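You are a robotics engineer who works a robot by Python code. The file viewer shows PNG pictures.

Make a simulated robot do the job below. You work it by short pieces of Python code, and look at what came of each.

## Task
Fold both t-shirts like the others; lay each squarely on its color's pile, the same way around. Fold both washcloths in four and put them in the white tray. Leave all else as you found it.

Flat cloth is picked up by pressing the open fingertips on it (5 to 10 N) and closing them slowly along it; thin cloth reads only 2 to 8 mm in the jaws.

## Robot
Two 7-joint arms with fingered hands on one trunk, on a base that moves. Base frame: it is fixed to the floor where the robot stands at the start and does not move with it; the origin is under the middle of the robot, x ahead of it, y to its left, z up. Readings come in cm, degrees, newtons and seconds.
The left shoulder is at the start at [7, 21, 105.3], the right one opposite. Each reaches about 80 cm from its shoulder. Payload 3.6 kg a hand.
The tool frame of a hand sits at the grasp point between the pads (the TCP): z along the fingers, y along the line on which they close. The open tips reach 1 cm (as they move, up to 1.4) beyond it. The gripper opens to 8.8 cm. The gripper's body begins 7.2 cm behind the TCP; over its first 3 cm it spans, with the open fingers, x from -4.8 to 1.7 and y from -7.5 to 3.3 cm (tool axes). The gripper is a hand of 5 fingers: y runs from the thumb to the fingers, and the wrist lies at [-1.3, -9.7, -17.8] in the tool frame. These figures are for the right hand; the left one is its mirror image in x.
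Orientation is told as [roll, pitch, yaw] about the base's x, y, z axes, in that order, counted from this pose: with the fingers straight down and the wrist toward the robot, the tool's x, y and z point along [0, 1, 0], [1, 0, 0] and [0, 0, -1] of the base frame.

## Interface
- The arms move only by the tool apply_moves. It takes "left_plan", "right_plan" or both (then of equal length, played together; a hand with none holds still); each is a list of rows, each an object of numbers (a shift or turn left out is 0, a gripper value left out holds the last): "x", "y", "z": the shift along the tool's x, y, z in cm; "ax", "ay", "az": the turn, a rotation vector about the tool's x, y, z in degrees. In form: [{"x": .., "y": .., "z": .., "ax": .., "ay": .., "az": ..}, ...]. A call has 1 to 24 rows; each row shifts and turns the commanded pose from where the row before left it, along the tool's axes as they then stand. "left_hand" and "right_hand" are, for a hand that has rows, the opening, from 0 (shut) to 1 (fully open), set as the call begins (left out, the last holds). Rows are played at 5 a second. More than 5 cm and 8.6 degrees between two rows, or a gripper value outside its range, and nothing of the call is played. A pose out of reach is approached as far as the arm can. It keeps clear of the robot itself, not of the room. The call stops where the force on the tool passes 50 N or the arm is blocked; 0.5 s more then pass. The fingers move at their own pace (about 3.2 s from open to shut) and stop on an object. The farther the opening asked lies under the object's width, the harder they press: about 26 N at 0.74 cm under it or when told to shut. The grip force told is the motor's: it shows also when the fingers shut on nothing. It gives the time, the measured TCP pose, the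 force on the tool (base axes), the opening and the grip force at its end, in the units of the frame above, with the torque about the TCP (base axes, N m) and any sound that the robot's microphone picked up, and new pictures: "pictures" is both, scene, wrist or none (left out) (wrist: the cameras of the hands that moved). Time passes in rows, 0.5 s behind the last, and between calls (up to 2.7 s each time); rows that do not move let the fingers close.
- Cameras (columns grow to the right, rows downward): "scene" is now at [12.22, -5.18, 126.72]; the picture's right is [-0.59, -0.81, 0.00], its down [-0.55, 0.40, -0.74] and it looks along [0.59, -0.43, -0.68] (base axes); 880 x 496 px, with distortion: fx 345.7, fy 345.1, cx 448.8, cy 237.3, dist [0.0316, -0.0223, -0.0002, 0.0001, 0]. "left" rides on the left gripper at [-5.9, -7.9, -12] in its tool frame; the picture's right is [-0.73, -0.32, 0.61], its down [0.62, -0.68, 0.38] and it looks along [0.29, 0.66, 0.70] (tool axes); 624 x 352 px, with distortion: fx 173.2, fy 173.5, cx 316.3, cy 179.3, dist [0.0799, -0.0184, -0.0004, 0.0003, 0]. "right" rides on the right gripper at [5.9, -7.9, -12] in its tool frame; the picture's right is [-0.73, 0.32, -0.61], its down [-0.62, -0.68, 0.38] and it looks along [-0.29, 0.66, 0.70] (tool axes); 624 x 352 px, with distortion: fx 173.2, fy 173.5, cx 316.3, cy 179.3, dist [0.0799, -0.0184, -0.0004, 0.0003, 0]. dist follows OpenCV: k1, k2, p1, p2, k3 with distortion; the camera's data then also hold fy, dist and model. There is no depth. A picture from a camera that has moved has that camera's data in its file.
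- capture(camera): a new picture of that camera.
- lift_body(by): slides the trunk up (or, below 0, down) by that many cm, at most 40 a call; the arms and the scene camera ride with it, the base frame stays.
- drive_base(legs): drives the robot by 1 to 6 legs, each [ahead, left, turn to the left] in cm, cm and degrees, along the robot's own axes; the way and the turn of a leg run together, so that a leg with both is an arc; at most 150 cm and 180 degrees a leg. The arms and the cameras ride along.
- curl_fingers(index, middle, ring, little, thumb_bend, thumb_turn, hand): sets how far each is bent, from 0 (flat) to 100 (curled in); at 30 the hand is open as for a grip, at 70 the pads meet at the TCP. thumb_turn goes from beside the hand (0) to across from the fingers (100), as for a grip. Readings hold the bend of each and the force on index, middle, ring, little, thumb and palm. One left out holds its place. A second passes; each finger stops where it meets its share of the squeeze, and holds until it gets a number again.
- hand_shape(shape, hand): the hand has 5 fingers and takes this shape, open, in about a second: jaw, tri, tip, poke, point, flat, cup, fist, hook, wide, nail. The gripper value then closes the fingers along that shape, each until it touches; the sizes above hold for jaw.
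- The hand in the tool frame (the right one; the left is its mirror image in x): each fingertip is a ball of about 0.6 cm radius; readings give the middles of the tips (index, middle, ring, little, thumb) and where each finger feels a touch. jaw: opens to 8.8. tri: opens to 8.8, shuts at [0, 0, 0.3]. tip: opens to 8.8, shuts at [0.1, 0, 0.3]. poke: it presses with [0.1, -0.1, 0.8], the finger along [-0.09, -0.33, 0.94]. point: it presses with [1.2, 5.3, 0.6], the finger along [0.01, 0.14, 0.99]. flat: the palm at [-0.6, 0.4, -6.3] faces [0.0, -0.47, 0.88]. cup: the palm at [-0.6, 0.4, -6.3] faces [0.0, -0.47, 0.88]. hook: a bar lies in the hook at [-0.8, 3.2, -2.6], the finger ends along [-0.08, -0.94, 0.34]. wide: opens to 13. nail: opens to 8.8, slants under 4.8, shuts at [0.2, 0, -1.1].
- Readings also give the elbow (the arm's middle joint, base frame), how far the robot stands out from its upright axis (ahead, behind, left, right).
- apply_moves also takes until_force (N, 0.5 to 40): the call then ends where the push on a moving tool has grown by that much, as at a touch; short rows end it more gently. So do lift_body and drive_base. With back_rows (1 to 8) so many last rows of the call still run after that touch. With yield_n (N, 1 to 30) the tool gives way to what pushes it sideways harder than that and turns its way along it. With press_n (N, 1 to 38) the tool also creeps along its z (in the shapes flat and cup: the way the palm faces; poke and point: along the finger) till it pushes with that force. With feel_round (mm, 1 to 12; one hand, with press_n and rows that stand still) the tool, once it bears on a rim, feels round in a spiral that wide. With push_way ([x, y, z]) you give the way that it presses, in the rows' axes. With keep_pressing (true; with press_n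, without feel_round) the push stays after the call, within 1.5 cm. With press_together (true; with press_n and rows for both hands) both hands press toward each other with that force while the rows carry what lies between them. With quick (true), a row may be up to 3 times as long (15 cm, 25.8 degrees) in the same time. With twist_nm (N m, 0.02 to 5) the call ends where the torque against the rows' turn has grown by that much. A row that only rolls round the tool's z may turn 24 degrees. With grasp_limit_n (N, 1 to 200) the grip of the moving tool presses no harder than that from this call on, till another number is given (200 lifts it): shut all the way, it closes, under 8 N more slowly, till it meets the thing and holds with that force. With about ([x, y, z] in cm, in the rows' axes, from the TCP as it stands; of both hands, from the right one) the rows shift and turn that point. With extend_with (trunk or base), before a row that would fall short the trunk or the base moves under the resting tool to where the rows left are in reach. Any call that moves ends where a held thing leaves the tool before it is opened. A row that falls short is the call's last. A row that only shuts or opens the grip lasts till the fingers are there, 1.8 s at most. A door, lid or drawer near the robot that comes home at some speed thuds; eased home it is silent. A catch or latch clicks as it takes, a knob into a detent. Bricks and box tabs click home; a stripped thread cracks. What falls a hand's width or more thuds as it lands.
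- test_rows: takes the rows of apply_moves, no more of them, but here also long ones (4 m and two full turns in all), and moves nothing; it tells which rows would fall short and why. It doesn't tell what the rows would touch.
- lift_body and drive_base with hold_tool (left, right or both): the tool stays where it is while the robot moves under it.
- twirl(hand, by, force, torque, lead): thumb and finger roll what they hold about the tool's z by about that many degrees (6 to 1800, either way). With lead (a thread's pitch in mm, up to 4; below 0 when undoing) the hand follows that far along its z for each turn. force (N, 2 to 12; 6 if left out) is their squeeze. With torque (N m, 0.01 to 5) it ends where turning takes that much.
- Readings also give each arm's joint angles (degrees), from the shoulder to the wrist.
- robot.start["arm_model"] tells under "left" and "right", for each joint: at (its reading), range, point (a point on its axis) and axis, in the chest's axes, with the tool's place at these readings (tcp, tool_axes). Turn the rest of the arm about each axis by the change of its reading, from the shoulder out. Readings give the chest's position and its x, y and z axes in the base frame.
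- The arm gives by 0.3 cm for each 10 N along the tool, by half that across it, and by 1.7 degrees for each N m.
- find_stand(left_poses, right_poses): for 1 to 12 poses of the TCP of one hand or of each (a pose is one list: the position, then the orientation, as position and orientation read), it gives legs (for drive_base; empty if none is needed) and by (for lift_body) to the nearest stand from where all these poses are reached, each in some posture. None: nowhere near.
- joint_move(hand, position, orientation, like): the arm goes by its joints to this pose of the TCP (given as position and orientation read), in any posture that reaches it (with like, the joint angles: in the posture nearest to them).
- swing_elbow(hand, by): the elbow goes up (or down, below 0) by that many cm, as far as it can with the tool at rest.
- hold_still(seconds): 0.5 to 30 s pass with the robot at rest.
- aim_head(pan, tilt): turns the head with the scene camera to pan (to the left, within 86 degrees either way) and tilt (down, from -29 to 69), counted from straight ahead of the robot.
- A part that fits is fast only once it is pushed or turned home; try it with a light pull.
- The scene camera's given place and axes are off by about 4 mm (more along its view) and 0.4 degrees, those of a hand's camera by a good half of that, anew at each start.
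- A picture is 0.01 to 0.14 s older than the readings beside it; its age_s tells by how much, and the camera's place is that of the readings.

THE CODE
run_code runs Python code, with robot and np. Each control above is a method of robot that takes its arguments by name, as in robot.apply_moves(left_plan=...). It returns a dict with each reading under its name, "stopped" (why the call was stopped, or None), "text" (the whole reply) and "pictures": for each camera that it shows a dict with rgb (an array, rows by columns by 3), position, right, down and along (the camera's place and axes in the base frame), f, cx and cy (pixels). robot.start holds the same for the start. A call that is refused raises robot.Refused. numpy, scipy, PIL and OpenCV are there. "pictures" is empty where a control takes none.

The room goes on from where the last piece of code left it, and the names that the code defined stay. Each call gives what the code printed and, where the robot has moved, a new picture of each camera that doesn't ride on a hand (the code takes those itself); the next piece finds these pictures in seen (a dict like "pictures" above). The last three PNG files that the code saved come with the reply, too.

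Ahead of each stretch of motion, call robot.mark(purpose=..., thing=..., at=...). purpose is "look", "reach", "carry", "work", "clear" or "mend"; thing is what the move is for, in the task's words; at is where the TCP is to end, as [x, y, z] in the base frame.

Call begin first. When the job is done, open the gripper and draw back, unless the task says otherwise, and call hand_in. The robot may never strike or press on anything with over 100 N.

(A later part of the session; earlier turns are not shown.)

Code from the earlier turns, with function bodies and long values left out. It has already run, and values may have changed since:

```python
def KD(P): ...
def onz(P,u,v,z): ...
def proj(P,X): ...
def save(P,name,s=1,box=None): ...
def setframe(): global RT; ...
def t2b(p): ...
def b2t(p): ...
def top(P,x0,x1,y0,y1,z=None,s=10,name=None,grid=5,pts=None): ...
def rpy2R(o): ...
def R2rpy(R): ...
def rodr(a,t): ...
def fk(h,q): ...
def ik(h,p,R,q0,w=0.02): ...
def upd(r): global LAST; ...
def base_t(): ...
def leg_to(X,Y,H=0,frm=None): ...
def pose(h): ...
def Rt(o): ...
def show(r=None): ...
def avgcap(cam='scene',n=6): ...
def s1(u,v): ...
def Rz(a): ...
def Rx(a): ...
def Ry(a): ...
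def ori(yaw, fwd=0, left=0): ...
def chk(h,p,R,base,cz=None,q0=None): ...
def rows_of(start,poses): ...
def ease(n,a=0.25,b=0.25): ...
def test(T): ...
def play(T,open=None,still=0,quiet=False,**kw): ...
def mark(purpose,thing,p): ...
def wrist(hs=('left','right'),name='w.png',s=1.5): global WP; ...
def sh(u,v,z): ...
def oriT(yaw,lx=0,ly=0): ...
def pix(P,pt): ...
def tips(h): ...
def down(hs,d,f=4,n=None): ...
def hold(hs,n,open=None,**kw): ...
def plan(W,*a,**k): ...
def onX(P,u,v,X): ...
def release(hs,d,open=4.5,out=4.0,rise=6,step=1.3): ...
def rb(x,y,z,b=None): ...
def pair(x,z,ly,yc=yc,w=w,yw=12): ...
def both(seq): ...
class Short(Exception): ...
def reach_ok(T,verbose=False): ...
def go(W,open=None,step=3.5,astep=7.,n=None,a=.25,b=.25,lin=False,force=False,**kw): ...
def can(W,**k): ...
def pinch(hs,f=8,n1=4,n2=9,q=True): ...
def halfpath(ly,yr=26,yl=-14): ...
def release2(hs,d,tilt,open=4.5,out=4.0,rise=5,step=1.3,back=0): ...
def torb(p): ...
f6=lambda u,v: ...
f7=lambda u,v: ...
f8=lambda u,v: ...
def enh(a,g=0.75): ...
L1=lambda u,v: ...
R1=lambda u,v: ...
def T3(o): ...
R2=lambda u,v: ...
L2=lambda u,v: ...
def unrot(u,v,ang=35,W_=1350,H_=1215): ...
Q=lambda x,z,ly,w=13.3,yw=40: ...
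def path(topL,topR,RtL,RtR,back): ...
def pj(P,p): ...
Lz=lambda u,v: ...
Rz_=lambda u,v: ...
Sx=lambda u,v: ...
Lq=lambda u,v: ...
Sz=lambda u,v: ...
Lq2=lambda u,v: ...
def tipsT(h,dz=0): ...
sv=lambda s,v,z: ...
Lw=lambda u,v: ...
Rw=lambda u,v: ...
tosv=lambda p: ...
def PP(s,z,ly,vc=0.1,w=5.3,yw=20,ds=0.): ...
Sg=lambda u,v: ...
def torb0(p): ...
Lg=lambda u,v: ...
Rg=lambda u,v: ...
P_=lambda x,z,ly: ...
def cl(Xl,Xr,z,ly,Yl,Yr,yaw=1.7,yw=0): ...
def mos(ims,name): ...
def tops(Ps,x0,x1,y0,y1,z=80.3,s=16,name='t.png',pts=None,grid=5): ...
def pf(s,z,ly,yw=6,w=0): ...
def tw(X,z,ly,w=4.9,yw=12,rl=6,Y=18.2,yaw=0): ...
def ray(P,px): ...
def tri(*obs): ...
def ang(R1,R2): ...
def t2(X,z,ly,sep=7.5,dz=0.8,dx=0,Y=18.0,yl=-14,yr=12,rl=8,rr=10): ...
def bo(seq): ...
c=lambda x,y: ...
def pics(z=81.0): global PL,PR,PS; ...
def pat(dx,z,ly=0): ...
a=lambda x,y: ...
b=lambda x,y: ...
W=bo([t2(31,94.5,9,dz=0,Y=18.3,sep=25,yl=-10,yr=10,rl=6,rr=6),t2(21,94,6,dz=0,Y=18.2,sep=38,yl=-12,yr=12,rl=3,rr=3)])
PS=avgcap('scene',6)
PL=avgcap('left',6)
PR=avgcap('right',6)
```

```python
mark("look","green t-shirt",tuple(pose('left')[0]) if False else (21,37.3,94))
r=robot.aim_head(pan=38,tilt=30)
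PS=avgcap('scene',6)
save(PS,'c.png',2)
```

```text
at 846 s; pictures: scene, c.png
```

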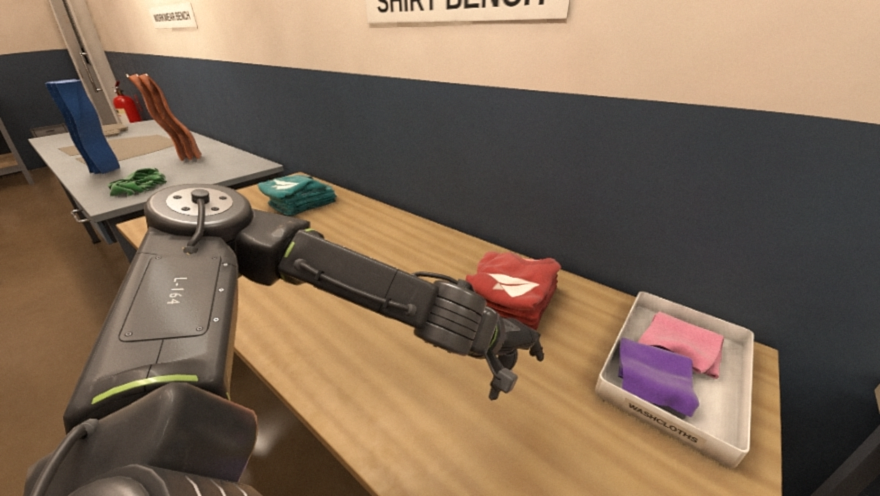

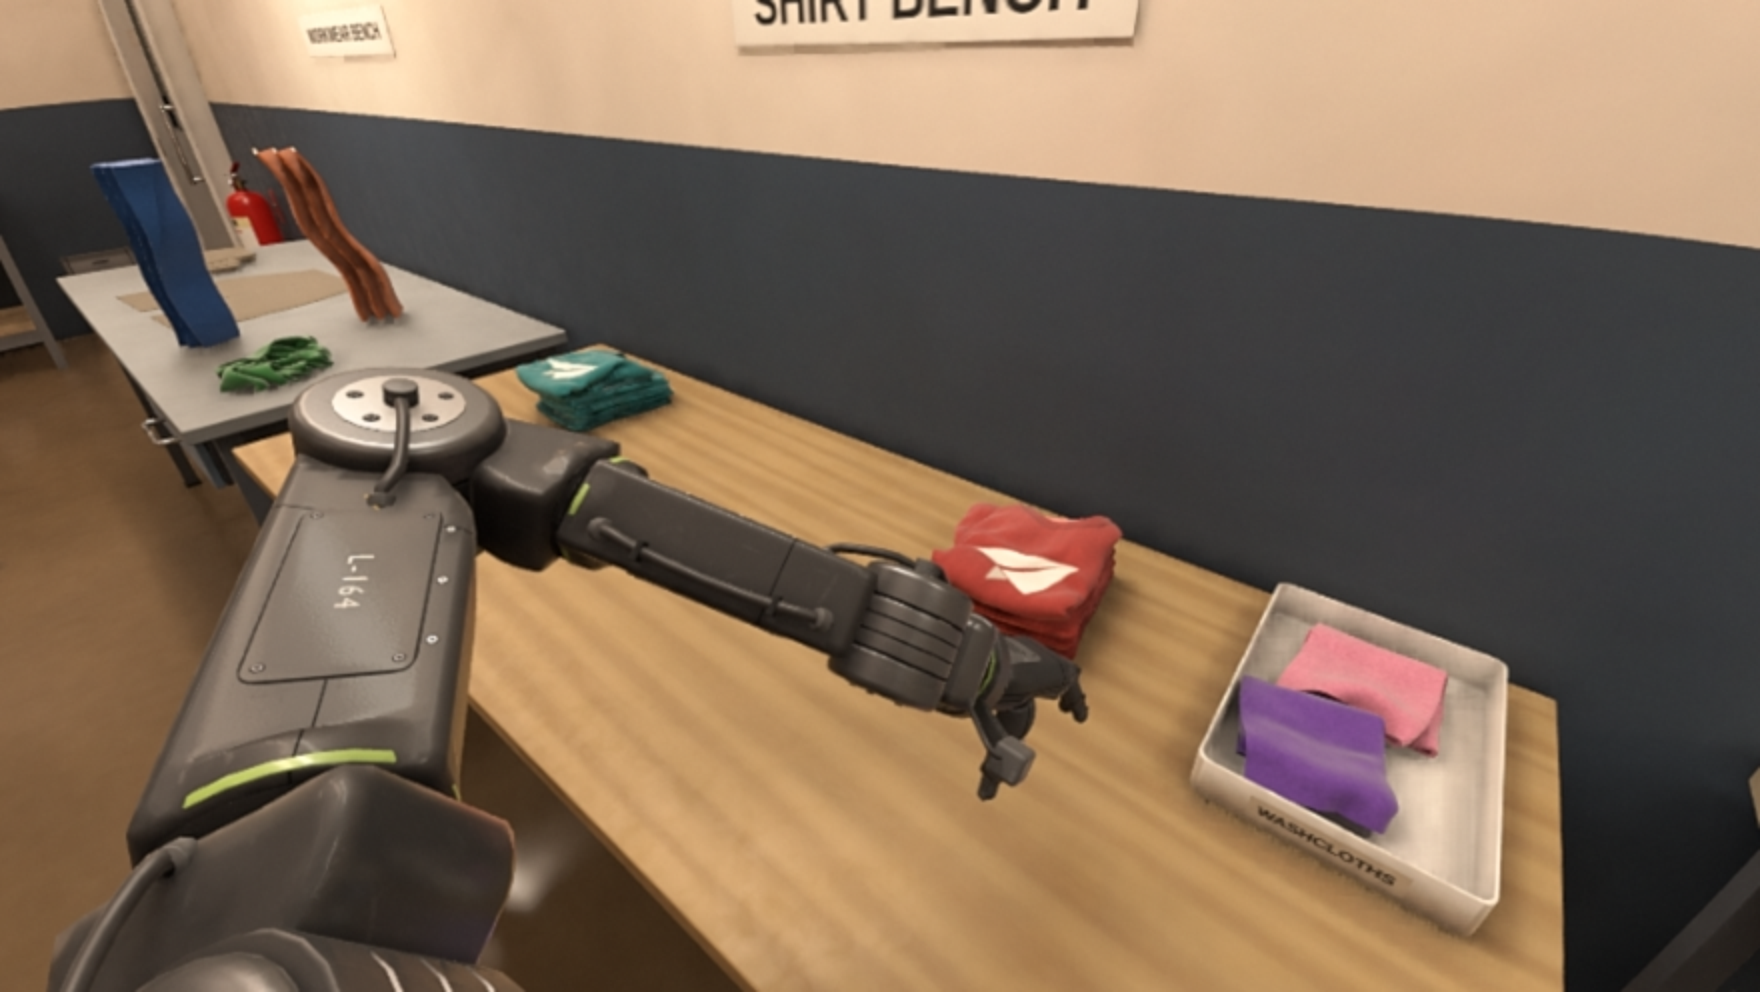

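```python
PS=avgcap('scene',12)
save(PS,'c.png',10,(245,160,350,225))
save(PS,'a.png',7,(455,240,575,335))
tops([PS],30,72,140,185,z=88,s=16)
```

```text
at 846 s; pictures: c.png, a.png, t.png
```

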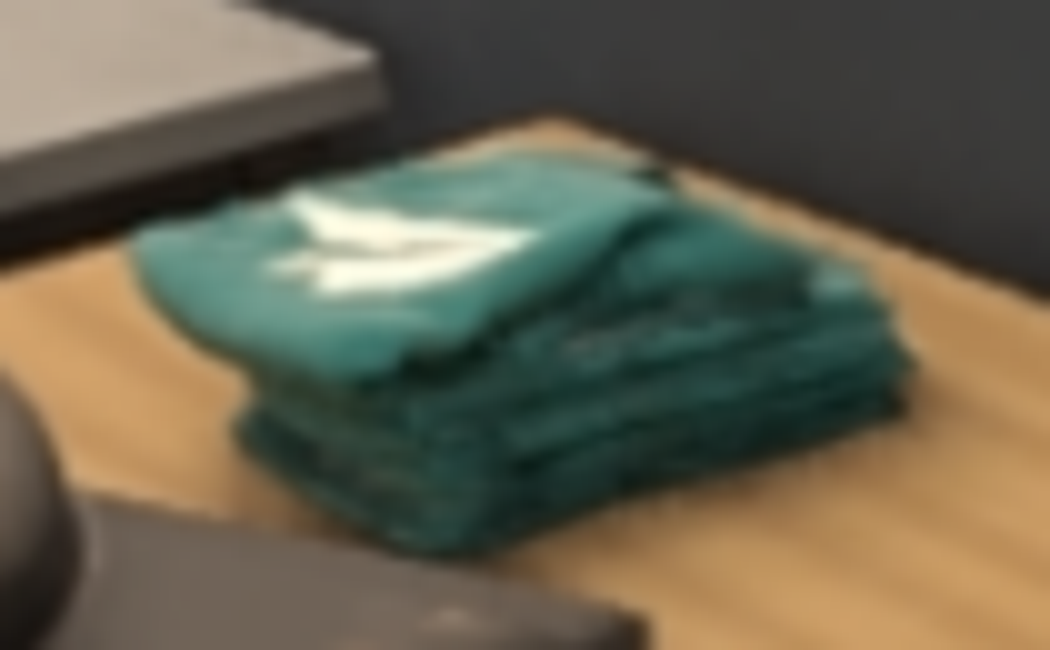

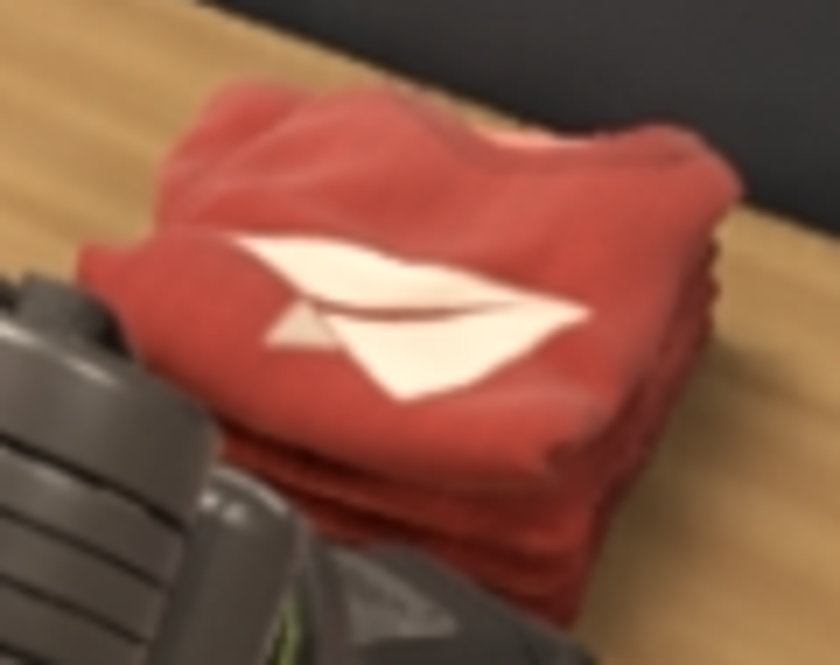

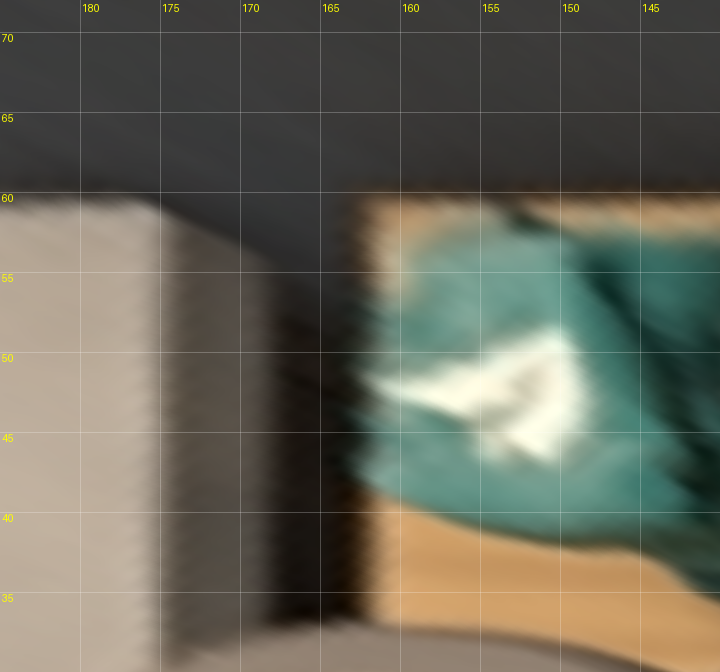

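Request:
hand_in()

```text
Handed in.
```

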